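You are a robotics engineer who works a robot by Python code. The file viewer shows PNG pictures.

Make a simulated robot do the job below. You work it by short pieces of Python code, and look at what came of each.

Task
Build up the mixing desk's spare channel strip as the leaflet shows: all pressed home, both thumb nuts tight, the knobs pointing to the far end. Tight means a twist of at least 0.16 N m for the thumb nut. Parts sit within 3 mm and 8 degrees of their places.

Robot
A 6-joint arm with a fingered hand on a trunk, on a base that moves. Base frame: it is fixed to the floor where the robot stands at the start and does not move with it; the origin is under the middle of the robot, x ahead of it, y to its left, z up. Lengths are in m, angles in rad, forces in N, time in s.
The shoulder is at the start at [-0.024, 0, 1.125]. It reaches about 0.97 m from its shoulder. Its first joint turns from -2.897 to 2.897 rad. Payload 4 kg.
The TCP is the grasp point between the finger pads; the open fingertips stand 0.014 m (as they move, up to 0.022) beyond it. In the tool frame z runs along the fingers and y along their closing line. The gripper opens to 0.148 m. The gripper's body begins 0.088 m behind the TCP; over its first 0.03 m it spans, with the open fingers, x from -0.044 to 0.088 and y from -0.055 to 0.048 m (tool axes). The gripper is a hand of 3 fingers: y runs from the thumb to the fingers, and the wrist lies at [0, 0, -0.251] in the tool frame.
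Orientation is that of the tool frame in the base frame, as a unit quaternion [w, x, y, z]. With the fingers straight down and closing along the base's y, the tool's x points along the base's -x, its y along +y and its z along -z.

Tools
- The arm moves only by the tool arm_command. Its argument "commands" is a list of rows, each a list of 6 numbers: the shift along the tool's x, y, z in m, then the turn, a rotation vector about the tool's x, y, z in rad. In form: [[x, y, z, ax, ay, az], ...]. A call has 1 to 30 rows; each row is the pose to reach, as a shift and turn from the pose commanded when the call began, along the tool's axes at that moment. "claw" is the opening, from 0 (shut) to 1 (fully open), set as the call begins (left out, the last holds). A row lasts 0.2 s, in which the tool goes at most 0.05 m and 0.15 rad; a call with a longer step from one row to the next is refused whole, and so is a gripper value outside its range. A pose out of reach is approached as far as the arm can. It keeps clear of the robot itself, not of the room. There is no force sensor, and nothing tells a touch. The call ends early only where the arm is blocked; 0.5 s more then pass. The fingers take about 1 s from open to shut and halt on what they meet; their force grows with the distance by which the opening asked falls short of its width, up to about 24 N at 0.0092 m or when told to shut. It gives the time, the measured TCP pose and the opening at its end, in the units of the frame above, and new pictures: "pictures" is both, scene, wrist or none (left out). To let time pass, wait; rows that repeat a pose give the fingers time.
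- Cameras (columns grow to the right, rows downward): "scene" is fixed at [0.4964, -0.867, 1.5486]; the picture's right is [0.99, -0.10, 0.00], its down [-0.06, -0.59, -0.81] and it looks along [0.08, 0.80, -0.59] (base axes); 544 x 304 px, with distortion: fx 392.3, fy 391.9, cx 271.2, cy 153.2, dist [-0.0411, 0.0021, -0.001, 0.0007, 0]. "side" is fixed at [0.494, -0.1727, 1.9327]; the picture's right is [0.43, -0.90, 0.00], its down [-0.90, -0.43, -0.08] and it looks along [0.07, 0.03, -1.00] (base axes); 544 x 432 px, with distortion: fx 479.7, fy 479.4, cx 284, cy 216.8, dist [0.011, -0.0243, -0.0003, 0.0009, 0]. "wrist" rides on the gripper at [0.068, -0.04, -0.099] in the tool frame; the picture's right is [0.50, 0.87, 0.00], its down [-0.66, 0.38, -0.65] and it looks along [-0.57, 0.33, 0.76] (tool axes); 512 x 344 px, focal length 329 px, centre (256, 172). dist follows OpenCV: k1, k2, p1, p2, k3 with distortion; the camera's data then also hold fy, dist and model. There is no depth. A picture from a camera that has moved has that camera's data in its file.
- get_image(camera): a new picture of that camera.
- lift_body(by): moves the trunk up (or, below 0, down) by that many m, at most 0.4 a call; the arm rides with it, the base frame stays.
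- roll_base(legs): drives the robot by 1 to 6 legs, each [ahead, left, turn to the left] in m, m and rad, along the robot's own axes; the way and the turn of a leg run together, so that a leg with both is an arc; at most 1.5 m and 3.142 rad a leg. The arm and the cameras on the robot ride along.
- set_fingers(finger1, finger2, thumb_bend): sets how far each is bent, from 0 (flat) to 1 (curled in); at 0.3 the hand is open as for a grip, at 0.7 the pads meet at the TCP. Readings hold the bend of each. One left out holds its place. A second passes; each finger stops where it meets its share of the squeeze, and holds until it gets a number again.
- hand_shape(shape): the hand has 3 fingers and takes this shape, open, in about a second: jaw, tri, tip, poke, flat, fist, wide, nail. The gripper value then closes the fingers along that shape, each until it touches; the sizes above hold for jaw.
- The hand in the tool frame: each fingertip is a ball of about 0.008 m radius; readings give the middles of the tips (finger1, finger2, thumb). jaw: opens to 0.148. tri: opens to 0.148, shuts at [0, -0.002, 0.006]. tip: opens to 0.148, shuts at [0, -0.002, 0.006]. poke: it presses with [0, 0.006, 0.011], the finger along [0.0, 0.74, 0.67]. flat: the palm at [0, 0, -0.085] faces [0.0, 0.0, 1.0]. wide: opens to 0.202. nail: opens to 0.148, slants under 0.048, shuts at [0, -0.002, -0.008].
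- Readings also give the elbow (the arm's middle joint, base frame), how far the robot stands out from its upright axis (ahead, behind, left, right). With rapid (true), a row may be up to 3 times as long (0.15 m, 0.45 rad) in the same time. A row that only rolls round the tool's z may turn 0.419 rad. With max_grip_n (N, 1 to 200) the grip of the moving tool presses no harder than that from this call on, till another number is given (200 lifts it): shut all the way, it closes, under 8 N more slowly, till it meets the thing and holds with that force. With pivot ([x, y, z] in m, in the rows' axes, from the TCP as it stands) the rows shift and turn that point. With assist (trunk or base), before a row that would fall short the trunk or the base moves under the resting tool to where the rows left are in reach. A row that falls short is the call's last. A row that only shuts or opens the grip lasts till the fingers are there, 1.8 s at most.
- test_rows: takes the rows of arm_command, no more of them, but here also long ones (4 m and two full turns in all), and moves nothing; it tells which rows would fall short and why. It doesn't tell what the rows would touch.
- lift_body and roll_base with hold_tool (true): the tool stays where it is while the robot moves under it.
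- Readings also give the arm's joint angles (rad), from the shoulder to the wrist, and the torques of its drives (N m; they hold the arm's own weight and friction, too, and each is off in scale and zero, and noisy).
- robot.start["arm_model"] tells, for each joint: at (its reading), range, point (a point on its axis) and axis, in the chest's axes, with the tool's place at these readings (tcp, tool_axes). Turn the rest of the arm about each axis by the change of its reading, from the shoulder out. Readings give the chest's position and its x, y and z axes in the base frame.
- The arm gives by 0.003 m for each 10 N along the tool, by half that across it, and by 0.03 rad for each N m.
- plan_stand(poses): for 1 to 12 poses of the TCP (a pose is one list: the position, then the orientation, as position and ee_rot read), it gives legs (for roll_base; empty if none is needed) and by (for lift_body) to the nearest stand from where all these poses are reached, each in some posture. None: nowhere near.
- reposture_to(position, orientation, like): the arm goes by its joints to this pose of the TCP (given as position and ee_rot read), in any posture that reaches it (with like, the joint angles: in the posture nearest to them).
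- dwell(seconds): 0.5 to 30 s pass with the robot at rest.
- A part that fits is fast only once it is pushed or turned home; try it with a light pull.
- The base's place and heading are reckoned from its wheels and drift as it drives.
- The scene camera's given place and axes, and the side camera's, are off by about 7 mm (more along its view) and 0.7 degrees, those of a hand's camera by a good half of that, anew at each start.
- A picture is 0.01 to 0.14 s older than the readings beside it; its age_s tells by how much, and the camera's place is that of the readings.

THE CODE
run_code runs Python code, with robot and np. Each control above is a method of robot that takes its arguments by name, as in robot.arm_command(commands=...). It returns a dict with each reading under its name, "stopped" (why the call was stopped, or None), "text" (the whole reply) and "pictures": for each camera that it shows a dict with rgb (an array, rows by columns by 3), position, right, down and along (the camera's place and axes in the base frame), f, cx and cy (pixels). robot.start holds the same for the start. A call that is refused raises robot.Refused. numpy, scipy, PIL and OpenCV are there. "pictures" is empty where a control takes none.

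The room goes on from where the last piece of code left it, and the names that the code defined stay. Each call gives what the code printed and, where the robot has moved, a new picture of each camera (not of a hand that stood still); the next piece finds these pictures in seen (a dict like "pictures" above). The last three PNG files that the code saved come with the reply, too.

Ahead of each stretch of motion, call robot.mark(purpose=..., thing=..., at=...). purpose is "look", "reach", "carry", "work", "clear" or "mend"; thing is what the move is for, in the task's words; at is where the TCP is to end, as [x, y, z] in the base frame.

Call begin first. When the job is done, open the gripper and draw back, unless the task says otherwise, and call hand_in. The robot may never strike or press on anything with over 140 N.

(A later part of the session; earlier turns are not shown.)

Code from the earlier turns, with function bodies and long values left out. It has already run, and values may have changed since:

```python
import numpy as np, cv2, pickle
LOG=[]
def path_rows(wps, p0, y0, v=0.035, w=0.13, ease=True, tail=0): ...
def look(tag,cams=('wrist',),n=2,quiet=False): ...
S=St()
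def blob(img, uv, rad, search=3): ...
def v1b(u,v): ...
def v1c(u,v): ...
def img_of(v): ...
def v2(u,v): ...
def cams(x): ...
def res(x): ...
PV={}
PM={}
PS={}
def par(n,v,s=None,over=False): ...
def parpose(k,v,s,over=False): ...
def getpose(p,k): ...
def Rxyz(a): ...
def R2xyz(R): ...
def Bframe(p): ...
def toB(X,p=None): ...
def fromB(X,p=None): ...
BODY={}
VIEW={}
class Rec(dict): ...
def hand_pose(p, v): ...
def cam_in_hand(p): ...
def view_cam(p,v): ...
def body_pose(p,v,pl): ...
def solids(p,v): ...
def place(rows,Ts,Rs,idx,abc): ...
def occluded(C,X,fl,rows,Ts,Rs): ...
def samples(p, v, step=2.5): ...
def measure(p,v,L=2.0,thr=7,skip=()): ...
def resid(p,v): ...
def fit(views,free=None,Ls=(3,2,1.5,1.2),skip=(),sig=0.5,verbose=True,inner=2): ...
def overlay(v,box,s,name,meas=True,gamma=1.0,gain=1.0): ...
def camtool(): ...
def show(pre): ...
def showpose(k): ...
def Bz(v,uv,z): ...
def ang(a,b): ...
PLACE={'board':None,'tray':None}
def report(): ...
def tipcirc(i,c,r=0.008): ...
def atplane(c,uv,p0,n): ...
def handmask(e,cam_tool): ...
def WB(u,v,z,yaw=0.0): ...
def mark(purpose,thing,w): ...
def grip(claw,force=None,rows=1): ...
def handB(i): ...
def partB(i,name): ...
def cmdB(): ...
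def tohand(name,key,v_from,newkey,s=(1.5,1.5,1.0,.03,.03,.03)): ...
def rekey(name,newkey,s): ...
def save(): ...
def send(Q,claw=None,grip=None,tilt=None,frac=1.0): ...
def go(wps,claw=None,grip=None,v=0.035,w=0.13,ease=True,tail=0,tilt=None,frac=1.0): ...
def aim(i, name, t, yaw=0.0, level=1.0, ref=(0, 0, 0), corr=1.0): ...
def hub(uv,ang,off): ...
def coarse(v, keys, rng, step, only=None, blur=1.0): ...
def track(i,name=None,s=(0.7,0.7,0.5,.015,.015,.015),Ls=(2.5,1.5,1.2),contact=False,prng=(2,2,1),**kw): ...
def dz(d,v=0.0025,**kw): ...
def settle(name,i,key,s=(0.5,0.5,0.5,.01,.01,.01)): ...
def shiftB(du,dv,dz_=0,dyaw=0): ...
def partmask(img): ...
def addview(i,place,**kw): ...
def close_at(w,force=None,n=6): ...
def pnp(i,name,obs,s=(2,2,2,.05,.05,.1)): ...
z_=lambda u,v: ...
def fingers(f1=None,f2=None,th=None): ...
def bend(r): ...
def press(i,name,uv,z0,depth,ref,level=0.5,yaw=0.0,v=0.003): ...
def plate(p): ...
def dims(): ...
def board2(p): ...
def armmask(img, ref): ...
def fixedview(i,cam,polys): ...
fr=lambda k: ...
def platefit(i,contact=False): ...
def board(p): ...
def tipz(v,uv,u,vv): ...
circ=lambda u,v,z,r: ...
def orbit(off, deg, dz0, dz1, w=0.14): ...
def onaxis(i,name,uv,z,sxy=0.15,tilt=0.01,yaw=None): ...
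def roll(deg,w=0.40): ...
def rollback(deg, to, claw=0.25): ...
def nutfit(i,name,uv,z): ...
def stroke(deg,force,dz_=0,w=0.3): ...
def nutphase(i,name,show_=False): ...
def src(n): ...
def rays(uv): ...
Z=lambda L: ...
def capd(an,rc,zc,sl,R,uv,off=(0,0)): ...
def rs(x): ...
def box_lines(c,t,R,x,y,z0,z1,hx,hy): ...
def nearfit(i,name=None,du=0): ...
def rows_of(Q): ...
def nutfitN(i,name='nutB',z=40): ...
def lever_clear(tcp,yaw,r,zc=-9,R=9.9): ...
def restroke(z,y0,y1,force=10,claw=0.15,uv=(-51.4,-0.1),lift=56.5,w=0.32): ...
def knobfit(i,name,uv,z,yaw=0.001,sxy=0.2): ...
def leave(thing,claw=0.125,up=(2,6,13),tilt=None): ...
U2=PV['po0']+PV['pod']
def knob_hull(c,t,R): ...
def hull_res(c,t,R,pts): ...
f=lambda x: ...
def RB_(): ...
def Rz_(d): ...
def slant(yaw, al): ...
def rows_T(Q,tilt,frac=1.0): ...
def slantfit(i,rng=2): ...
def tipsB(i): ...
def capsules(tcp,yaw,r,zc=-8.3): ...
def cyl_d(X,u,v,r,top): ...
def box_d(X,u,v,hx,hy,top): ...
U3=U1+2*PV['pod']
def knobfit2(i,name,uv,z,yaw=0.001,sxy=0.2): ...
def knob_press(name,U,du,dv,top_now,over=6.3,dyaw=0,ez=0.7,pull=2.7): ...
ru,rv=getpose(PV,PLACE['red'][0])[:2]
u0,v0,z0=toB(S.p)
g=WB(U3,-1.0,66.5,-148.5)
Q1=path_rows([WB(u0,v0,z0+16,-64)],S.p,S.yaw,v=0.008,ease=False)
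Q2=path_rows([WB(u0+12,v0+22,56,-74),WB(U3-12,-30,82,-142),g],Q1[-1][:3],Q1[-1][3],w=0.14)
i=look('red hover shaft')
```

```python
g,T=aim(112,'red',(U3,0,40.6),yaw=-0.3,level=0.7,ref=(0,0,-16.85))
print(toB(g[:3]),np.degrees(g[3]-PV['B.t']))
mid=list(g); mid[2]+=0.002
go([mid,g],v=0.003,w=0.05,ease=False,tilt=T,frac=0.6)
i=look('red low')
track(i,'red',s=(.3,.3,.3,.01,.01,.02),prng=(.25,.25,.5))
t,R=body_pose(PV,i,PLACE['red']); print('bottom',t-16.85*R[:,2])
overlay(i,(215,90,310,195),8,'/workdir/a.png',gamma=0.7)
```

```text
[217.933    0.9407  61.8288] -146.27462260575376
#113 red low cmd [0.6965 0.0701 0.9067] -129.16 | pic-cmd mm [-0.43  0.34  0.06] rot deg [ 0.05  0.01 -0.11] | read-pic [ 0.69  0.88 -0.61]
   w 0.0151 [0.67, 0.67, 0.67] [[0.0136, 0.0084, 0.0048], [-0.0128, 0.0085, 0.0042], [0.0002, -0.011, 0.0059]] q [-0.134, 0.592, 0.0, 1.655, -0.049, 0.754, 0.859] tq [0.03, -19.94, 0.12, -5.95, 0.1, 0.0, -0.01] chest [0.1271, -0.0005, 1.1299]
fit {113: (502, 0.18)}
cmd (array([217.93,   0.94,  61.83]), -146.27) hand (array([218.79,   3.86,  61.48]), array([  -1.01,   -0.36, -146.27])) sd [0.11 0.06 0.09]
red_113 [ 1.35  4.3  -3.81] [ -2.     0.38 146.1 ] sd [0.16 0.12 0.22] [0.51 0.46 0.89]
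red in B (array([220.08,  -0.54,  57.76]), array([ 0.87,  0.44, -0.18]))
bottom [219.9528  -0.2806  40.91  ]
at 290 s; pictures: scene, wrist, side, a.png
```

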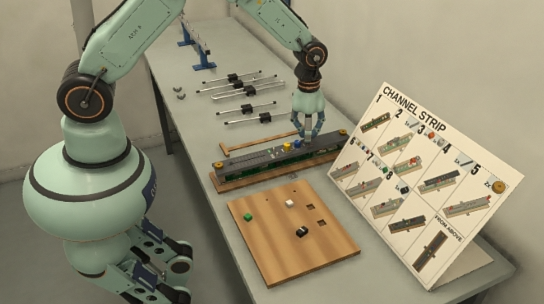

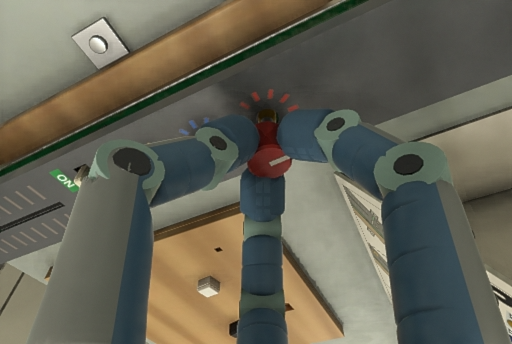

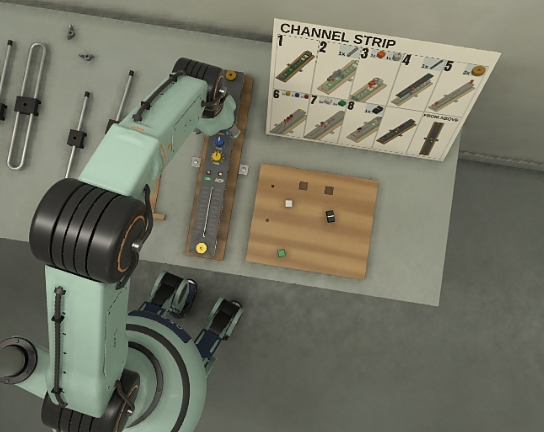

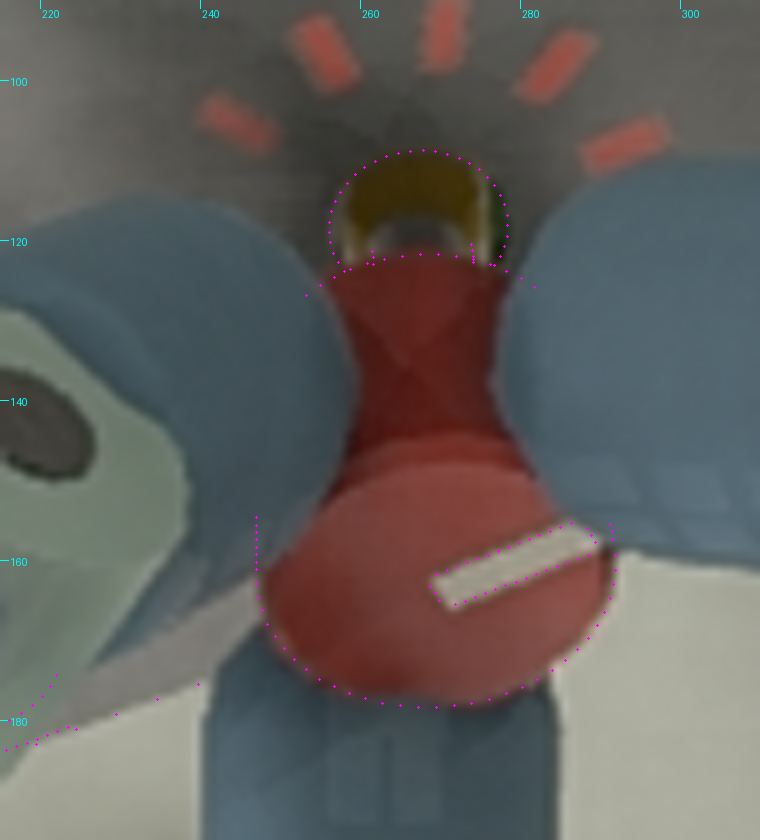

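```python
i=knob_press('red',U3,0.6,0.3,57.7,ez=0.35)
overlay(i,(190,70,340,220),6,'/workdir/a.png',gamma=0.7)
```

```text
z err 1.5
#114 red pressed cmd [0.6972 0.0708 0.8878] -129.16 | pic-cmd mm [-1.27  1.06  4.53] rot deg [-0.04 -0.22 -0.04] | read-pic [ 1.71 -0.76 -0.59]
   w 0.0152 [0.67, 0.67, 0.67] [[0.0121, 0.0079, 0.0047], [-0.013, 0.0087, 0.0046], [0.0003, -0.0109, 0.0042]] q [-0.136, 0.62, 0.0, 1.658, -0.052, 0.723, 0.862] tq [0.07, -16.97, 0.27, -3.99, -0.03, -0.2, 0.05] chest [0.1264, -0.0005, 1.13]
fit {114: (512, 0.17)}
(array([218.73,   1.44,  42.93]), -146.27) (array([219.34,   4.19,  46.46]), array([  -1.03,   -0.46, -146.2 ]))
red_ax114 [220.66   0.03  45.55] [-0.09  0.2   0.95] sd [0.1  0.18 0.23] [0.5  0.5  1.23]
#115 red pulled cmd [0.6972 0.0708 0.8943] -129.16 | pic-cmd mm [-0.67  0.84 -0.61] rot deg [-0.05 -0.06  0.02] | read-pic [ 1.41 -1.54 -1.23]
   w 0.0151 [0.67, 0.67, 0.67] [[0.0127, 0.0071, 0.0048], [-0.0131, 0.0083, 0.0044], [-0.0002, -0.0108, 0.0049]] q [-0.136, 0.616, 0.0, 1.658, -0.051, 0.728, 0.86] tq [-0.09, -22.05, 0.03, -5.79, 0.1, 0.14, 0.0] chest [0.1271, -0.0005, 1.1298]
fit {115: (504, 0.16)}
(array([218.73,   1.44,  49.51]), -146.27) (array([219.33,   4.11,  47.04]), array([  -0.98,   -0.29, -146.2 ]))
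red_ax115 [220.71   0.02  45.52] [-0.08 -0.06  1.1 ] sd [0.1  0.18 0.23] [0.5  0.51 1.23]
at 294 s; pictures: scene, wrist, side, a.png
```

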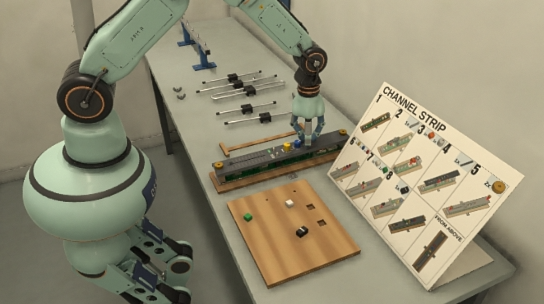

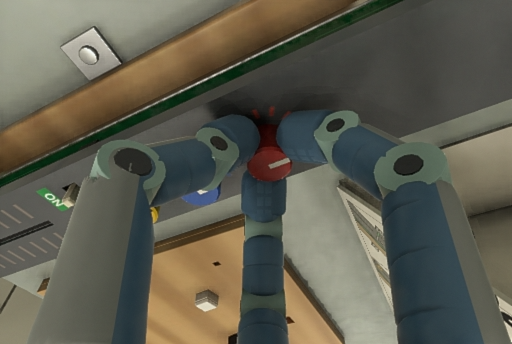

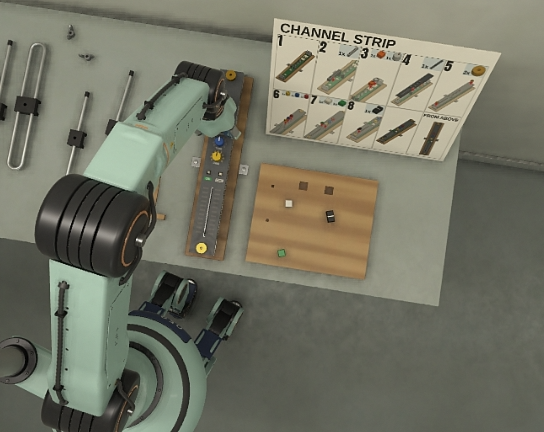

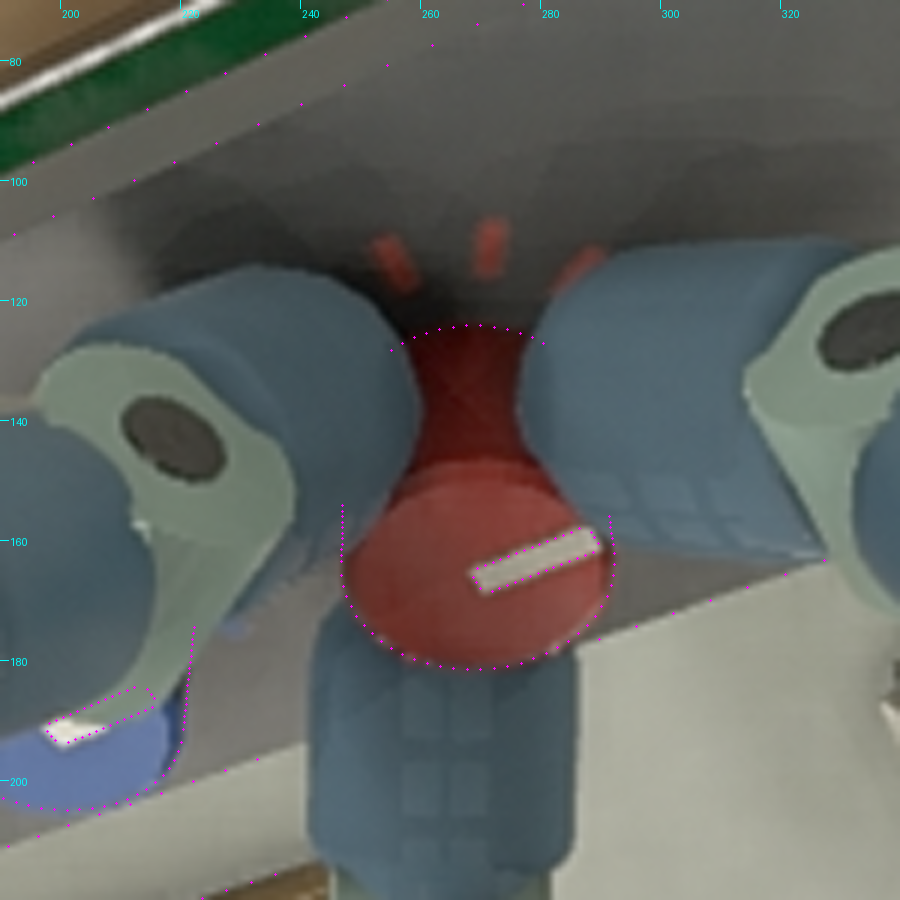

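```python
mark('clear','red knob',shiftB(1.4,-4,16))
send(np.array([shiftB(0.5,-1.5,0),shiftB(1.4,-4,0),shiftB(1.4,-4,4),shiftB(1.4,-4,10),shiftB(1.4,-4,17)]),claw=0.22)
i=look('red left')
knobfit2(i,'red',(U3,0),45.2)
overlay(i,(170,50,340,220),6,'/workdir/a.png',gamma=0.7)
def test_pose(g):
    # two long rows so the roll goes the intended way round
    n=int(abs(g[3]-S.yaw)/1.0)+2; rows=[]
    for k in range(1,n+1):
        p=S.p+(np.array(g[:3])-S.p)*k/n; rows.append([float(a) for a in S.R.T@(p-S.p)]+[0,0,float(-(g[3]-S.yaw)*k/n)])
    return robot.test_rows(commands=rows)['text'].split('\n')[0]
for v in (13,-13):
    for y in (-268,-271,-274,-277): print(v,y,test_pose(WB(108,v,50,y))[:110])
for k in (5,7,10): print(k,LOG[k]['tag'],LOG[k]['read']['fingertips'],getpose(PV,VIEW[k]['place']['fader'][0]).round(2))
for k in range(11,30):
    if 'orange' in LOG[k]['tag']: print(k,LOG[k]['tag'],LOG[k]['read']['fingertips'],VIEW[k]['place']['orange'] if k in VIEW else None,getpose(PV,VIEW[k]['place']['orange'][0]).round(2) if k in VIEW else None)
print(BODY['green'](PV),BODY['cap'](PV))
```

```text
#116 red left cmd [0.6997 0.0674 0.9113] -129.16 | pic-cmd mm [-0.51 -0.01  0.5 ] rot deg [ 0.09 -0.08 -0.04] | read-pic [-1.06  1.22 -0.64]
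   w 0.0325 [0.61, 0.61, 0.61] [[0.0213, 0.0117, 0.0061], [-0.0211, 0.0123, 0.006], [-0.0001, -0.0243, 0.0057]] q [-0.129, 0.588, 0.0, 1.648, -0.047, 0.766, 0.85] tq [-0.05, -20.28, 0.12, -5.56, 0.0, -0.1, 0.02] chest [0.1271, -0.0004, 1.1299]
fit {116: (520, 0.16)}
(array([220.13,  -2.56,  66.51]), -146.27) (array([220.52,  -0.01,  65.1 ]), array([  -0.98,   -0.32, -146.21]))
red_ax116 [220.71   0.04  45.37] [ 0.06 -0.51  0.09] sd [0.11 0.16 0.26] [0.44 0.36 1.28]
13 -268 every row is in reach
13 -271 every row is in reach
13 -274 every row is in reach
13 -277 would fall short: row 4 (row 4: joint 6 at its end (1 is at the shoulder); short by 0.005 m and 0.105 rad; no 
-13 -268 every row is in reach
-13 -271 every row is in reach
-13 -274 every row is in reach
-13 -277 every row is in reach
5 fader gripped [[0.0119, 0.0086, 0.0061], [-0.0171, 0.0097, 0.0061], [0.0004, -0.0233, 0.0061]] [-9.91 -5.02  2.2  -0.01  0.   -0.  ]
7 fader low [[0.0038, 0.0069, 0.0029], [-0.0076, 0.0068, 0.0019], [-0.0001, -0.0214, 0.0047]] [-10.31  -6.05   3.17   0.06  -0.06  -0.04]
10 fader pulled [[0.0033, 0.0082, 0.0027], [-0.0074, 0.0082, 0.0016], [0.0006, -0.0197, 0.0051]] [-8.83 -4.67  2.99  0.05 -0.05 -0.04]
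17 at orange [[0.024, 0.0146, 0.0062], [-0.0256, 0.0134, 0.0063], [0.0003, -0.029, 0.0053]] ('orange0', 'B') [ 124.75 -259.59    7.18    0.      0.     -0.  ]
18 orange gripped [[0.015, 0.0095, 0.0037], [-0.0102, 0.007, 0.0025], [-0.0001, -0.0204, 0.0053]] ('orange_18', 'hand') [-3.63 -3.27  2.32 -0.01 -0.08  0.29]
19 orange released [[0.0221, 0.0134, 0.0067], [-0.0214, 0.0124, 0.0055], [0.0004, -0.0378, 0.0052]] ('or1', 'B') [ 123.49 -259.79    7.27    0.     -0.      0.31]
20 orange regripped [[0.0115, 0.0059, 0.0059], [-0.0108, 0.0062, 0.0074], [-0.0003, -0.0322, 0.0059]] ('orange_20', 'hand') [ -0.88 -11.66   0.73  -0.02  -0.01   0.01]
21 orange hover [[0.0044, 0.0041, 0.0045], [-0.0051, 0.0034, 0.0056], [-0.0007, -0.03, 0.0053]] ('orange_21', 'hand') [ -1.64 -12.07   1.86   0.01  -0.01   0.02]
22 orange low [[0.0044, 0.0041, 0.0045], [-0.0051, 0.0034, 0.0056], [-0.0007, -0.03, 0.0053]] ('orange_22', 'hand') [ -1.75 -12.11   1.94   0.01  -0.02   0.02]
23 orange pressed [[0.0044, 0.0041, 0.0045], [-0.005, 0.0052, 0.0054], [0.0, -0.0298, 0.0045]] ('orange_23', 'hand') [ -1.33 -11.69   2.66   0.01  -0.04   0.01]
24 orange pulled [[0.0044, 0.0041, 0.0045], [-0.0044, 0.0042, 0.0047], [0.0003, -0.0305, 0.0054]] ('orange_24', 'hand') [ -1.63 -12.11   1.85   0.02  -0.03   0.01]
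[('body', 'Btosb', 0, 0, np.float64(-12.974687992701604), np.float64(-2.3469056383772746), np.float64(7.83971923169983), np.float64(7.83971923169983)), ('top', 'Bt', 0, 0, np.float64(-2.3469056383772746), 0, np.float64(7.294349005220063), np.float64(7.294349005220063))] [('body', 'Btosb', 0, 0, np.float64(-12.57091711172835), 0, np.float64(12.793670418550152), np.float64(7.717949906620245))]
at 295 s; pictures: scene, wrist, side, a.png
```

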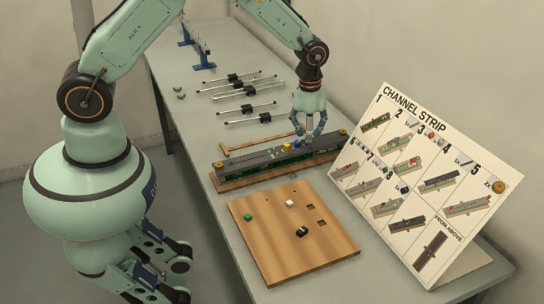

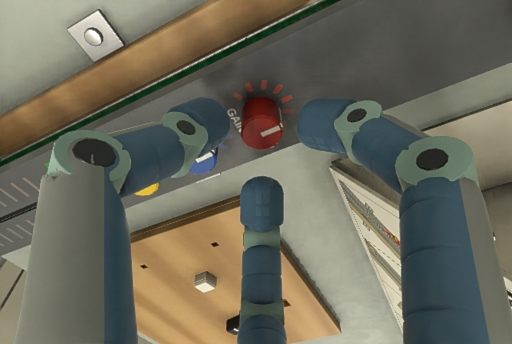

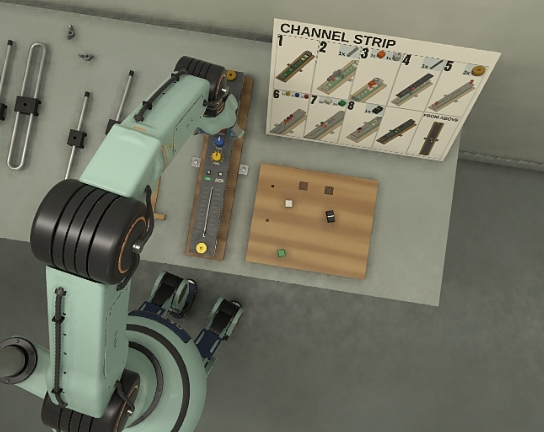

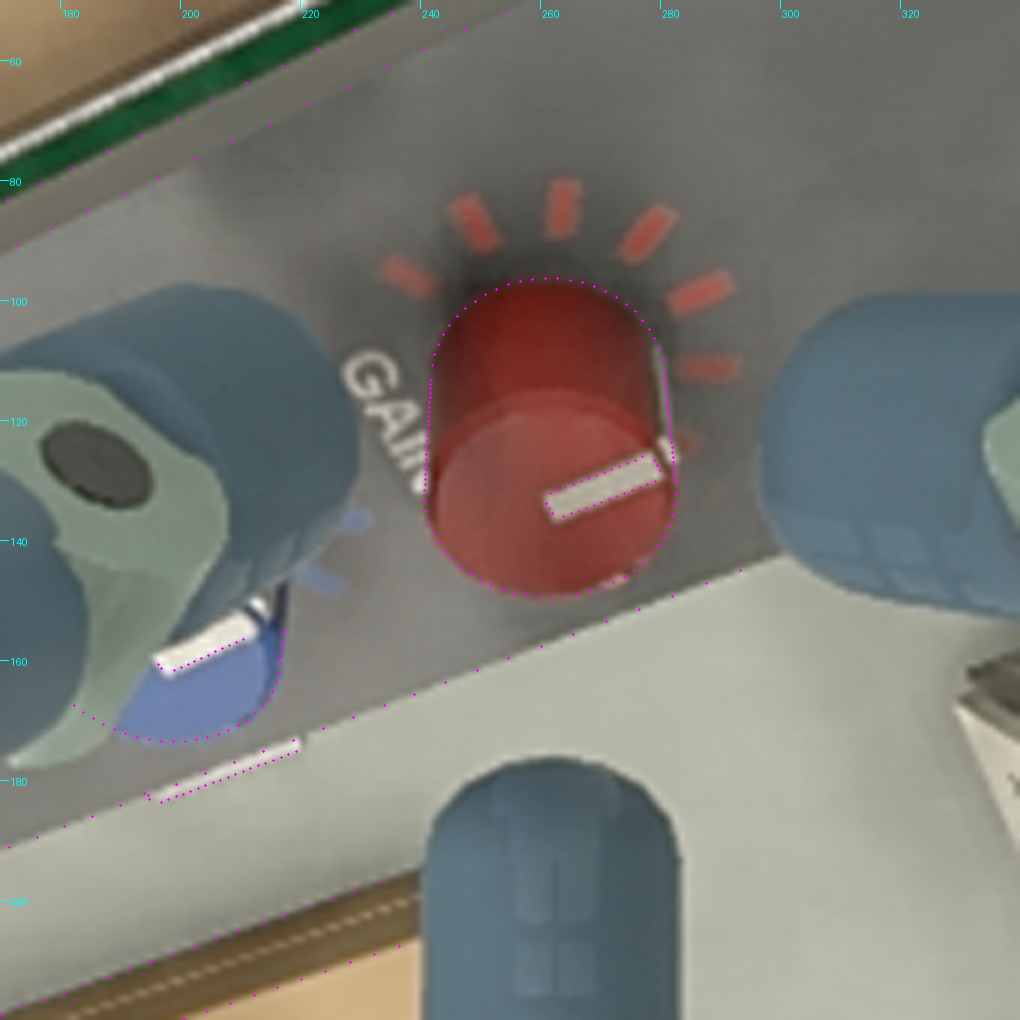

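```python
vs=[56,58,76,92,99,100,101,111]
for v in vs: print(v,{k:VIEW[v]['place'][k][0] for k in ('green','white','cap')})
for n in ('green','white','cap'):
    k=PLACE[n][0]; showpose(k); 
    for j,s_ in enumerate((1.5,1.5,0.7,.001,.001,.08)): PM['%s.%d'%(k,j)]=PV['%s.%d'%(k,j)]; PS['%s.%d'%(k,j)]=s_
fr=tuple(PLACE[n][0]+'.' for n in ('green','white','cap'))+tuple('V%d.'%v for v in vs)
fit(vs,free=lambda k:k.startswith(fr) or k in('btx','bth','btc','bsh','cpx','cpy','cph'),Ls=(2,1.5,1.2))
for n in ('green','white','cap'): showpose(PLACE[n][0])
print({k:round(PV[k],2) for k in ('btx','bth','btc','bsh','cpx','cpy','cph')})
overlay(99,(395,10,480,85),10,'/workdir/a.png',gamma=0.7)
overlay(111,(335,40,425,125),10,'/workdir/b.png',gamma=0.9)
overlay(92,(195,0,295,55),10,'/workdir/c.png',gamma=0.6)
```

```text
56 {'green': 'green0', 'white': 'white0', 'cap': 'cap0'}
58 {'green': 'green0', 'white': 'white0', 'cap': 'cap0'}
76 {'green': 'green0', 'white': 'white0', 'cap': 'cap0'}
92 {'green': 'green0', 'white': 'white0', 'cap': 'cap0'}
99 {'green': 'green0', 'white': 'white0', 'cap': 'cap0'}
100 {'green': 'green0', 'white': 'white0', 'cap': 'cap0'}
101 {'green': 'green0', 'white': 'white0', 'cap': 'cap0'}
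111 {'green': 'green0', 'white': 'white0', 'cap': 'cap0'}
green0 [ -34.43 -174.24   -1.15] [ 0.    0.   22.18] sd [0.14 0.26 0.3 ] [0.   0.   0.75]
white0 [  79.91 -173.04   -3.54] [0.   0.   8.23] sd [0.2  0.12 0.35] [0.   0.   0.31]
cap0 [  64.91 -271.01   -1.56] [ 0.    0.   18.48] sd [0.19 0.19 0.32] [0.   0.   0.55]
fit {56: (345, 0.14), 58: (370, 0.11), 76: (321, 0.15), 92: (435, 0.13), 99: (481, 0.23), 100: (480, 0.2), 101: (436, 0.16), 111: (298, 0.17)}
green0 [ -34.4  -173.85   -2.37] [-0.03  0.   20.81] sd [0.05 0.13 0.14] [0.06 0.06 0.19]
white0 [  79.04 -173.1    -1.97] [ 0.02 -0.02  8.76] sd [0.07 0.07 0.09] [0.06 0.06 0.29]
cap0 [  64.88 -271.14   -1.33] [ 0.02 -0.01 18.33] sd [0.07 0.05 0.08] [0.06 0.06 0.17]
{'btx': np.float64(7.93), 'bth': np.float64(12.0), 'btc': np.float64(1.02), 'bsh': np.float64(2.17), 'cpx': np.float64(12.86), 'cpy': np.float64(7.79), 'cph': np.float64(12.56)}
at 295 s; pictures: a.png, b.png, c.png
```

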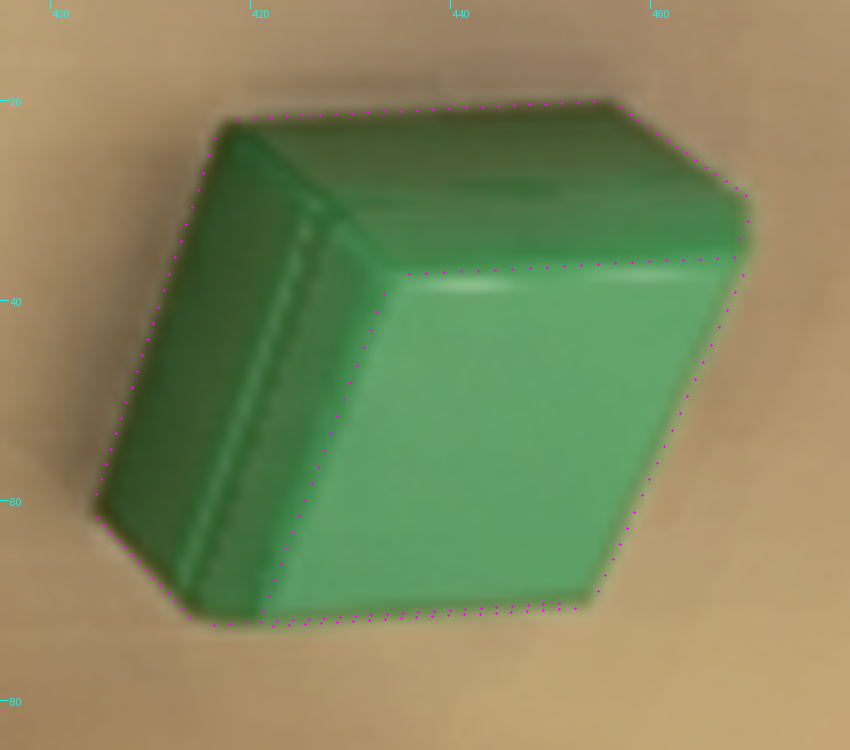

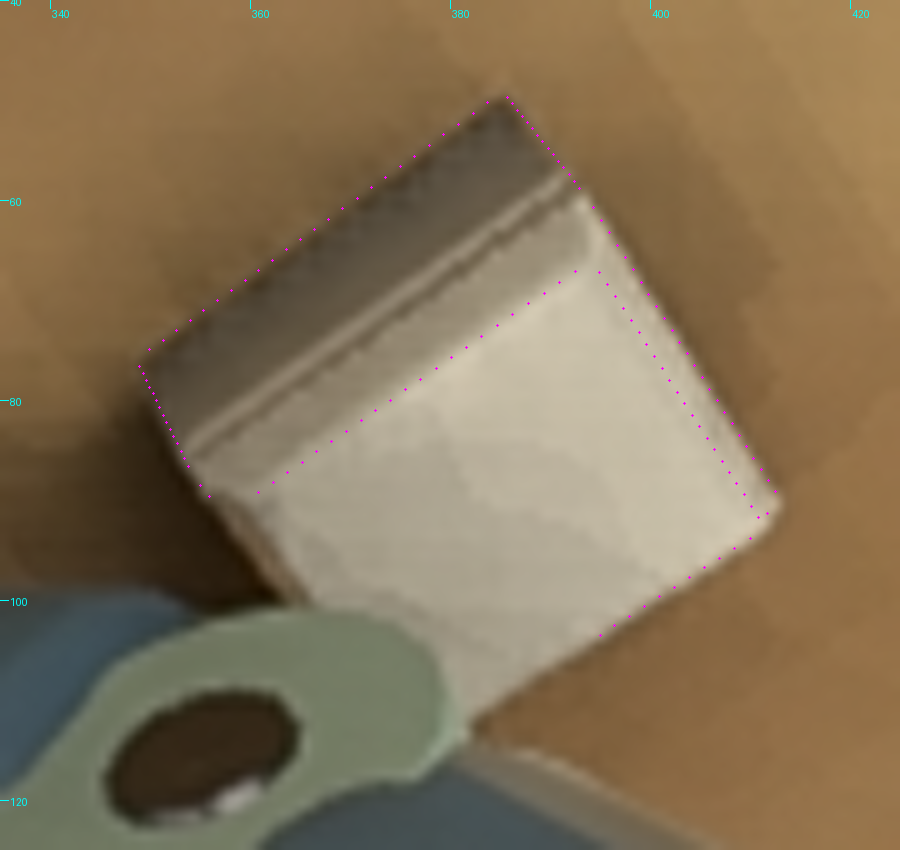

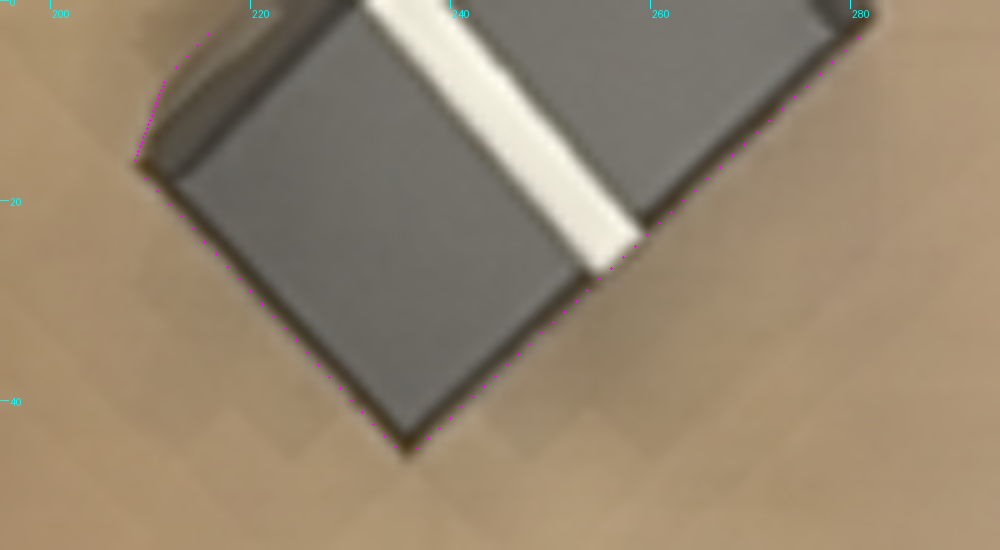

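```python
def tcp_for(name,yaw,off):
    p=getpose(PV,PLACE[name][0]); return p[:2]-(Rz_(yaw)@[off[0],off[1],0])[:2]
YG=20.8-270; tg=tcp_for('green',YG,(0,-13.5)); print(tg)
g=WB(tg[0],tg[1],24,YG)
mark('reach','green button',WB(tg[0],tg[1],5,YG))
go([WB(208,-8,84,-152),WB(tg[0]+25,tg[1]+20,56,YG+6),g],claw=0.32,tilt=np.eye(3),frac=0.5,w=0.14)
r=fingers(0.70,0.70)
i=look('green hover')
track(i,'green',s=(.5,.5,0.2,.002,.002,.02))
t,R=body_pose(PV,i,PLACE['green']); th_,Rh=hand_pose(PV,i); print('in hand frame',Rh.T@(t-th_))
overlay(i,(130,40,400,310),4,'/workdir/a.png')
```

```text
[ -47.0233 -178.6412]
#117 green hover cmd [ 0.4962 -0.1795  0.8688] -232.09 | pic-cmd mm [-0.22 -0.4   0.34] rot deg [-0.25 -0.01 -0.02] | read-pic [ 1.37  0.61 -0.86]
   w 0.0218 [0.69, 0.69, 0.57] [[0.0079, 0.0039, 0.0064], [-0.0084, 0.0034, 0.0063], [0.0, -0.0315, 0.0055]] q [0.492, 0.417, 0.0, 2.238, 0.164, 0.37, 1.845] tq [0.99, -15.13, 0.32, -3.52, 0.04, -0.01, -0.02] chest [0.127, -0.0005, 1.1299]
fit {117: (203, 0.16)}
cmd (array([ -47.02, -178.64,   24.  ]), -249.2) hand (array([ -45.01, -178.63,   23.77]), array([ -0.16,   0.  , 110.74])) sd [0.29 0.22 0.33]
green_117 [ -34.81 -173.84   -2.4 ] [-0.03 -0.03 20.67] sd [0.15 0.2  0.18] [0.11 0.11 0.47]
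green in B (array([ -34.81, -173.84,   -2.4 ]), array([-0.03, -0.03, 20.67]))
in hand frame [  0.9356 -11.2628 -26.1488]
at 300 s; pictures: scene, wrist, side, a.png
```

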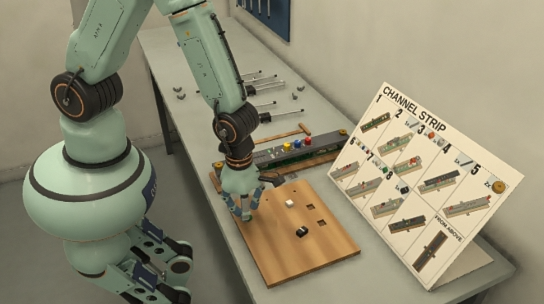

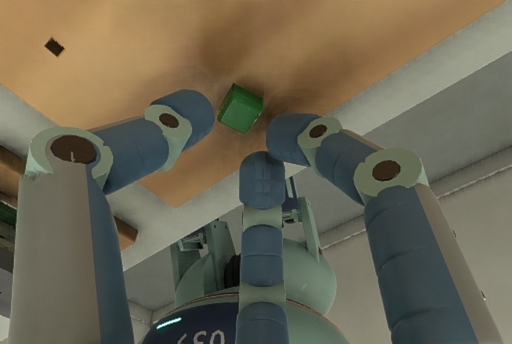

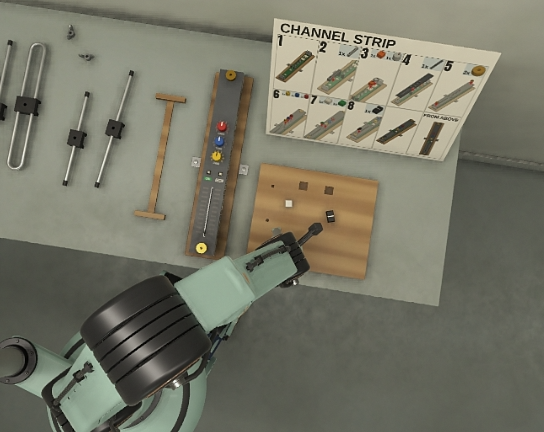

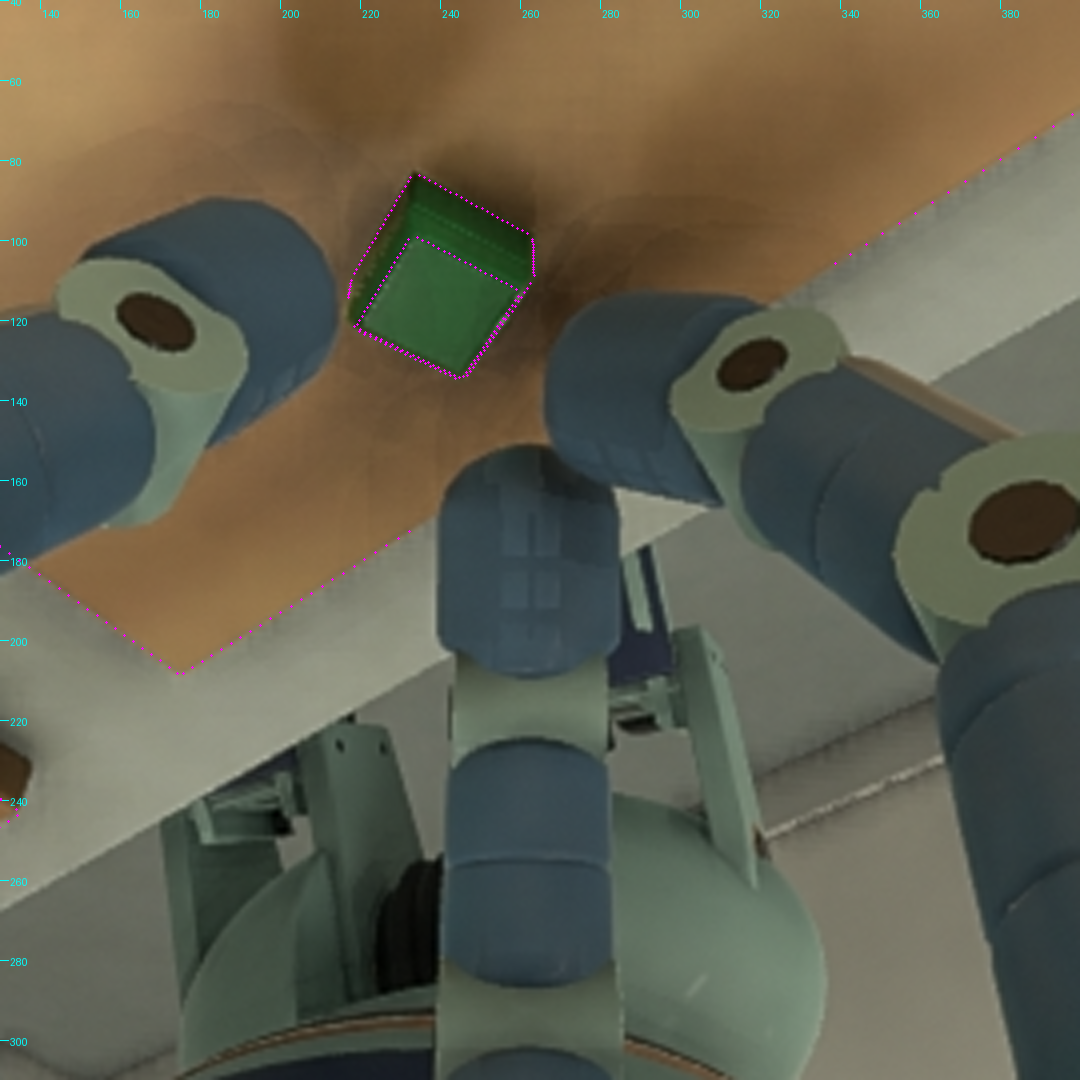

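```python
g=shiftB(-2.9,0,-18.6)
go([shiftB(-2.9,0,-7),g],v=0.006)
i=look('at green')
def inhand(i,name):
    t,R=body_pose(PV,i,VIEW[i]['place'][name]); th_,Rh=hand_pose(PV,i); return (Rh.T@(t-th_)).round(2),np.degrees(R2xyz(Rh.T@R)).round(1)
addview(i,PLACE); VIEW[i]['near']=('green',)
track(i,'green',s=(.5,.5,0.2,.002,.002,.02)); print(inhand(i,'green'))
overlay(i,(180,70,330,220),6,'/workdir/a.png',gamma=0.7)
```

```text
#118 at green cmd [ 0.4934 -0.1804  0.8502] -232.09 | pic-cmd mm [-1.2   0.48  1.01] rot deg [-0.16  0.02 -0.01] | read-pic [ 0.82  1.08 -1.24]
   w 0.0215 [0.69, 0.7, 0.57] [[0.0079, 0.0039, 0.0064], [-0.007, 0.0041, 0.0055], [0.0, -0.0315, 0.0055]] q [0.492, 0.464, 0.0, 2.244, 0.19, 0.319, 1.817] tq [0.87, -14.96, 0.14, -2.86, 0.13, -0.12, -0.01] chest [0.127, -0.0005, 1.1299]
fit {118: (173, 0.12)}
cmd (array([ -49.92, -178.64,    5.4 ]), -249.2) hand (array([ -47.73, -177.23,    5.23]), array([ -0.07,   0.12, 110.69])) sd [0.29 0.23 0.31]
green_118 [ -34.93 -173.85   -2.45] [-0.03 -0.07 20.54] sd [0.16 0.22 0.18] [0.11 0.11 0.5 ]
green in B (array([ -34.93, -173.85,   -2.45]), array([-0.03, -0.07, 20.54]))
(array([ -1.35, -13.19,  -7.64]), array([ -0.2,   0. , -90.2]))
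at 301 s; pictures: scene, wrist, side, a.png
```

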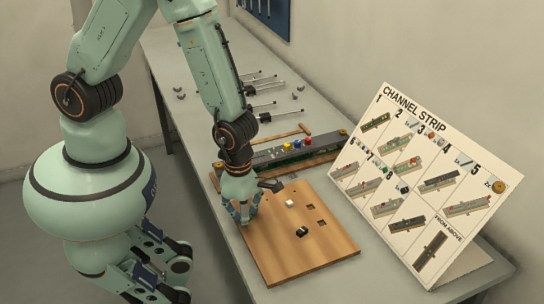

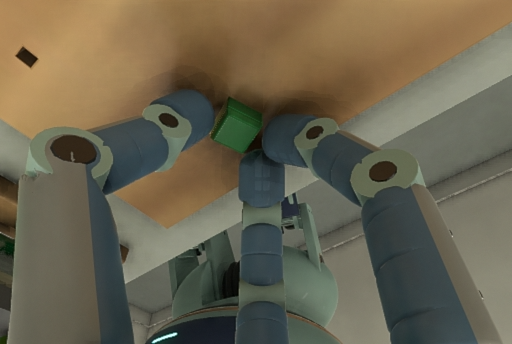

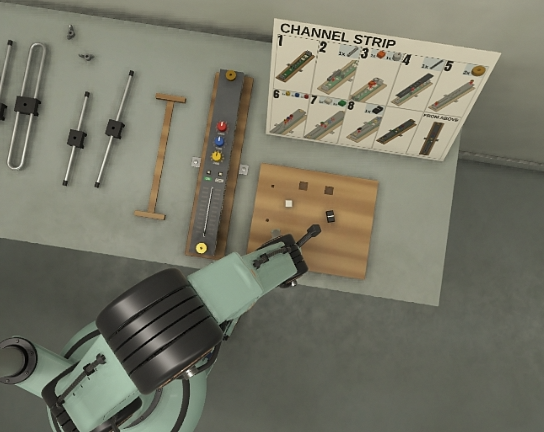

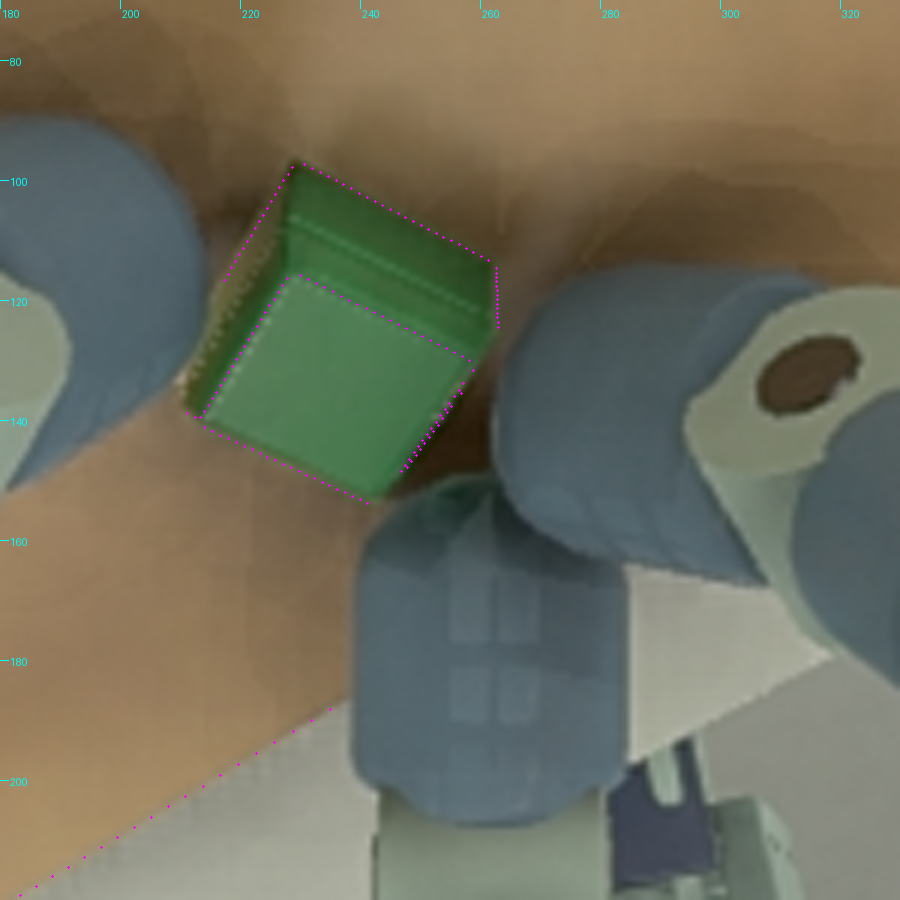

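```python
send(np.array([shiftB(0.8,-0.8,-0.2)]),grip=7)
r=fingers(th=0.68); print(r['bend'],r['fingertips'],r['width'])
i=look('green gripped',quiet=True)
tohand('green',PLACE['green'],118,'greenH')
track(i,'green',s=(1.5,2.5,0.7,.03,.03,.08),prng=(2,4,0.5)); print(inhand(i,'green'))
overlay(i,(180,70,330,220),6,'/workdir/a.png',gamma=0.7)
```

```text
[0.69, 0.7, 0.64] [[0.0079, 0.0039, 0.0064], [-0.007, 0.0041, 0.0055], [-0.0005, -0.0263, 0.0102]] 0.0167
fit {119: (187, 0.11)}
cmd (array([ -49.12, -179.44,    5.2 ]), -249.2) hand (array([ -46.19, -177.91,    6.47]), array([  0.04,  -0.3 , 110.57])) sd [0.35 0.24 0.39]
green_119 [ -0.42 -10.08  -8.6 ] [ -1.55   0.31 -89.88] sd [0.26 0.13 0.42] [0.55 0.68 0.63]
green in B (array([ -36.56, -174.75,   -2.07]), array([ 0.3 , -1.86, 20.69]))
(array([ -0.42, -10.08,  -8.6 ]), array([ -1.6,   0.3, -89.9]))
at 303 s; pictures: scene, wrist, side, a.png
```

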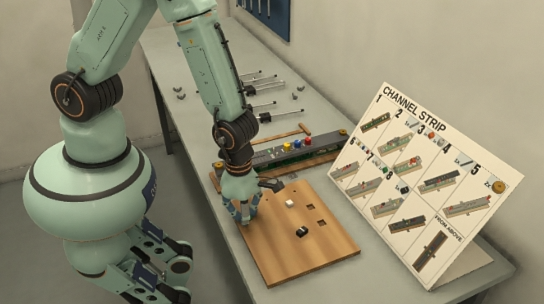

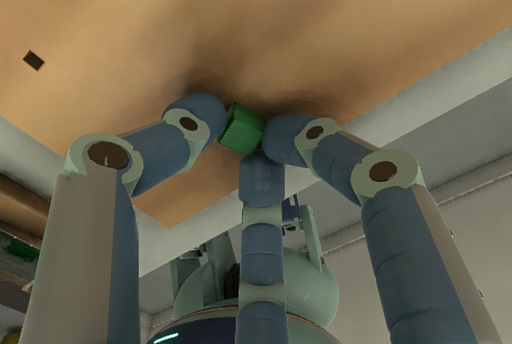

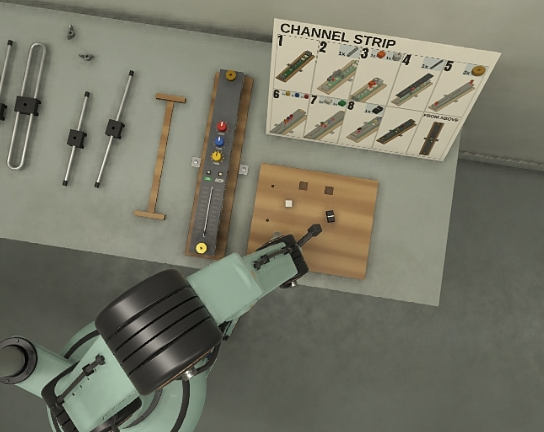

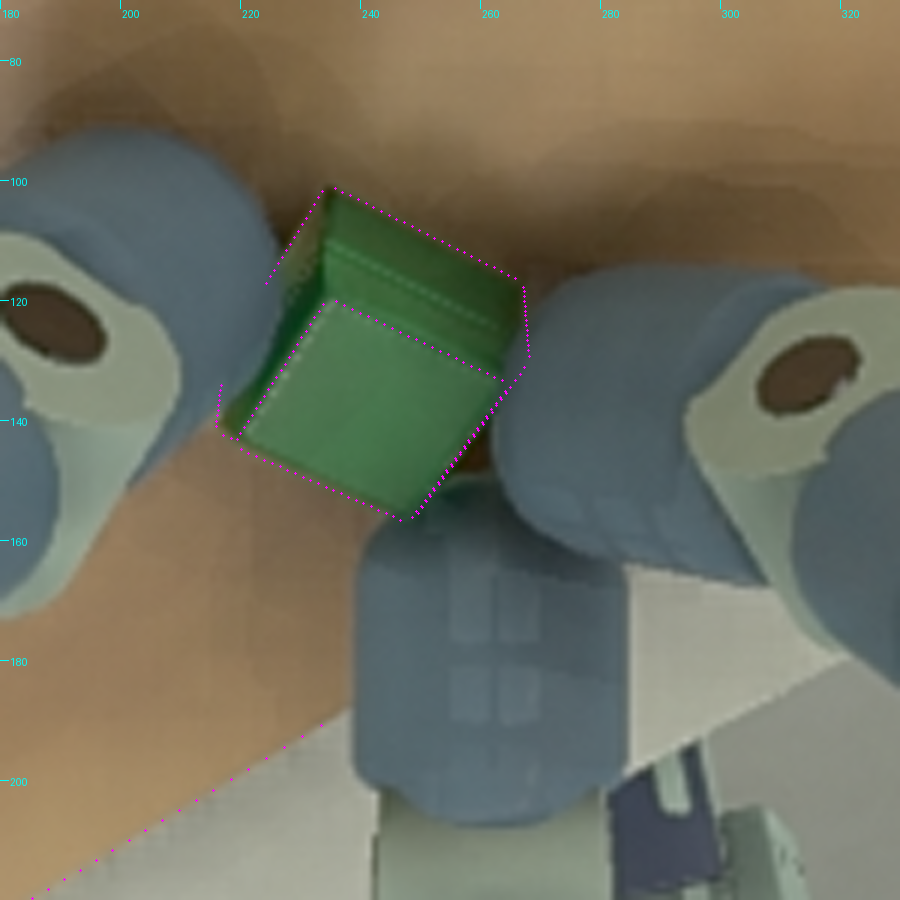

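```python
close_at(shiftB(0,0,0.6),7,n=4)
i=look('green gripped 2')
track(i,'green',s=(1.5,2.5,0.7,.03,.03,.08),prng=(2,4,1.5)); print(inhand(i,'green'))
overlay(i,(180,70,330,220),6,'/workdir/a.png',gamma=0.7)
```

```text
#120 green gripped 2 cmd [ 0.4944 -0.1809  0.8506] -232.09 | pic-cmd mm [-0.57  1.51  0.38] rot deg [-0.14 -0.02 -0.14] | read-pic [ 0.69 -1.22 -0.9 ]
   w 0.0093 [0.7, 0.7, 0.64] [[0.0055, 0.0045, 0.0061], [-0.0052, 0.0057, 0.0061], [-0.0001, -0.021, 0.0069]] q [0.492, 0.463, 0.0, 2.239, 0.188, 0.325, 1.819] tq [1.01, -14.81, 0.16, -2.94, -0.03, 0.03, 0.05] chest [0.1269, -0.0005, 1.1299]
fit {120: (132, 0.09)}
cmd (array([ -49.12, -179.44,    5.8 ]), -249.2) hand (array([ -47.33, -178.16,    5.5 ]), array([ -0.04,  -0.  , 110.63])) sd [0.35 0.27 0.38]
green_120 [ 0.31 -8.62 -8.63] [ -3.    -0.25 -89.79] sd [0.42 0.24 0.58] [1.26 1.38 1.26]
green in B (array([ -39.38, -174.84,   -3.13]), array([ 1.25, -2.72, 20.88]))
(array([ 0.31, -8.62, -8.63]), array([ -3. ,  -0.3, -89.8]))
at 304 s; pictures: scene, wrist, side, a.png
```

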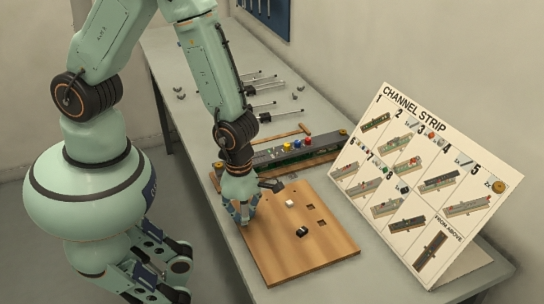

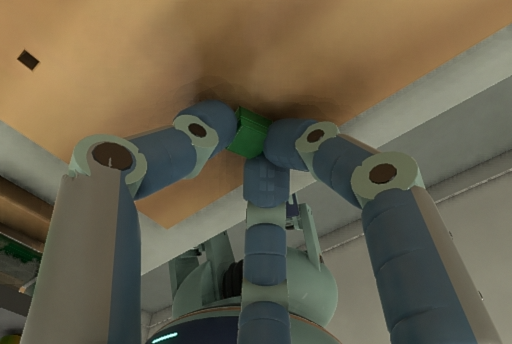

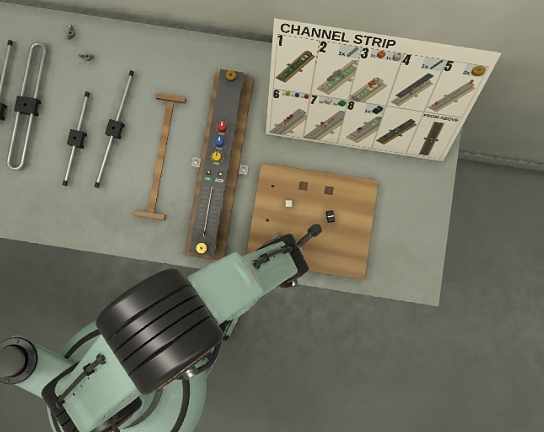

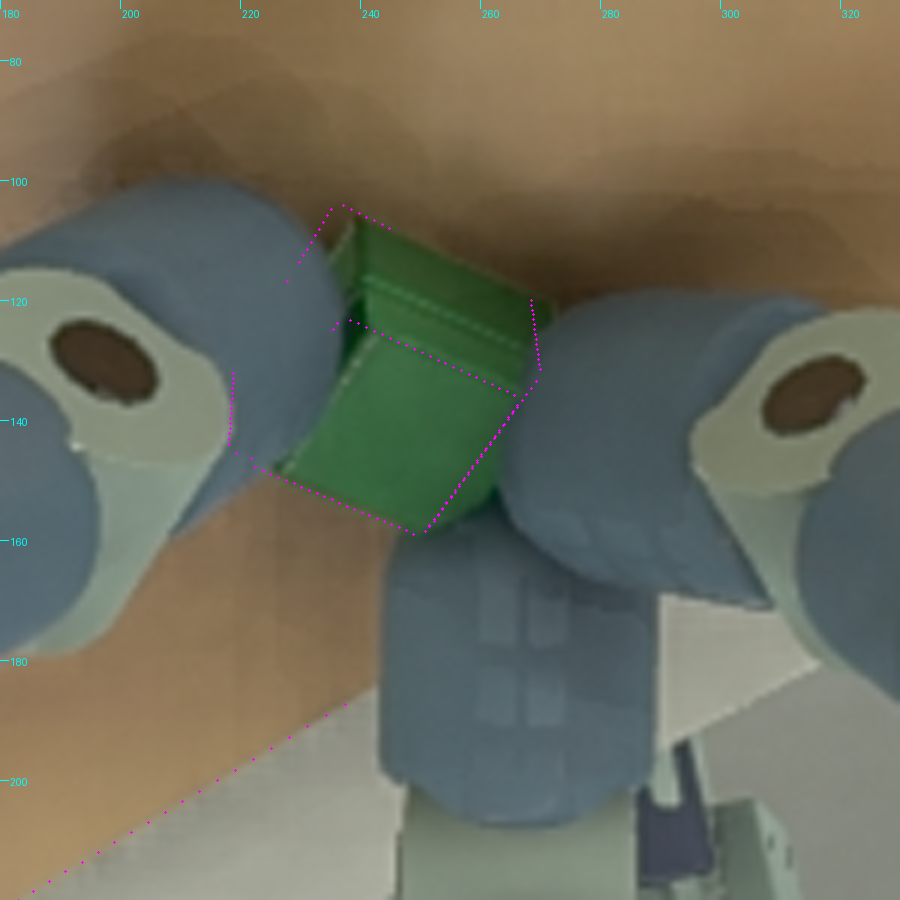

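```python
pnp(120,'green',[((6.91,-6.91,0),(242.5,125.5)),((6.91,6.91,0),(227.2,149.2)),((7.93,-7.93,-12),(239.7,105.5)),((-7.93,-7.93,-12),(272,120.8))])
print(inhand(120,'green'))
overlay(120,(205,85,295,175),10,'/workdir/a.png',gamma=0.6)
```

```text
pnp [-0.1 -0.3 -0.4  0.2  0.5  0.5 -0.  -0.4 -0.4  0. ]
fit {120: (137, 0.08)}
green_120 [ 0.93 -6.01 -9.94] [ -4.4   -1.32 -88.63] sd [0.91 0.44 1.32] [1.47 2.   1.18]
(array([ -47.33, -178.16,    5.5 ]), array([ -0.04,  -0.  , 110.64])) (array([ -42.04, -175.18,   -4.44]), array([ 2.75, -3.65, 22.15]))
(array([ 0.93, -6.01, -9.94]), array([ -4.4,  -1.3, -88.6]))
at 304 s; pictures: a.png
```

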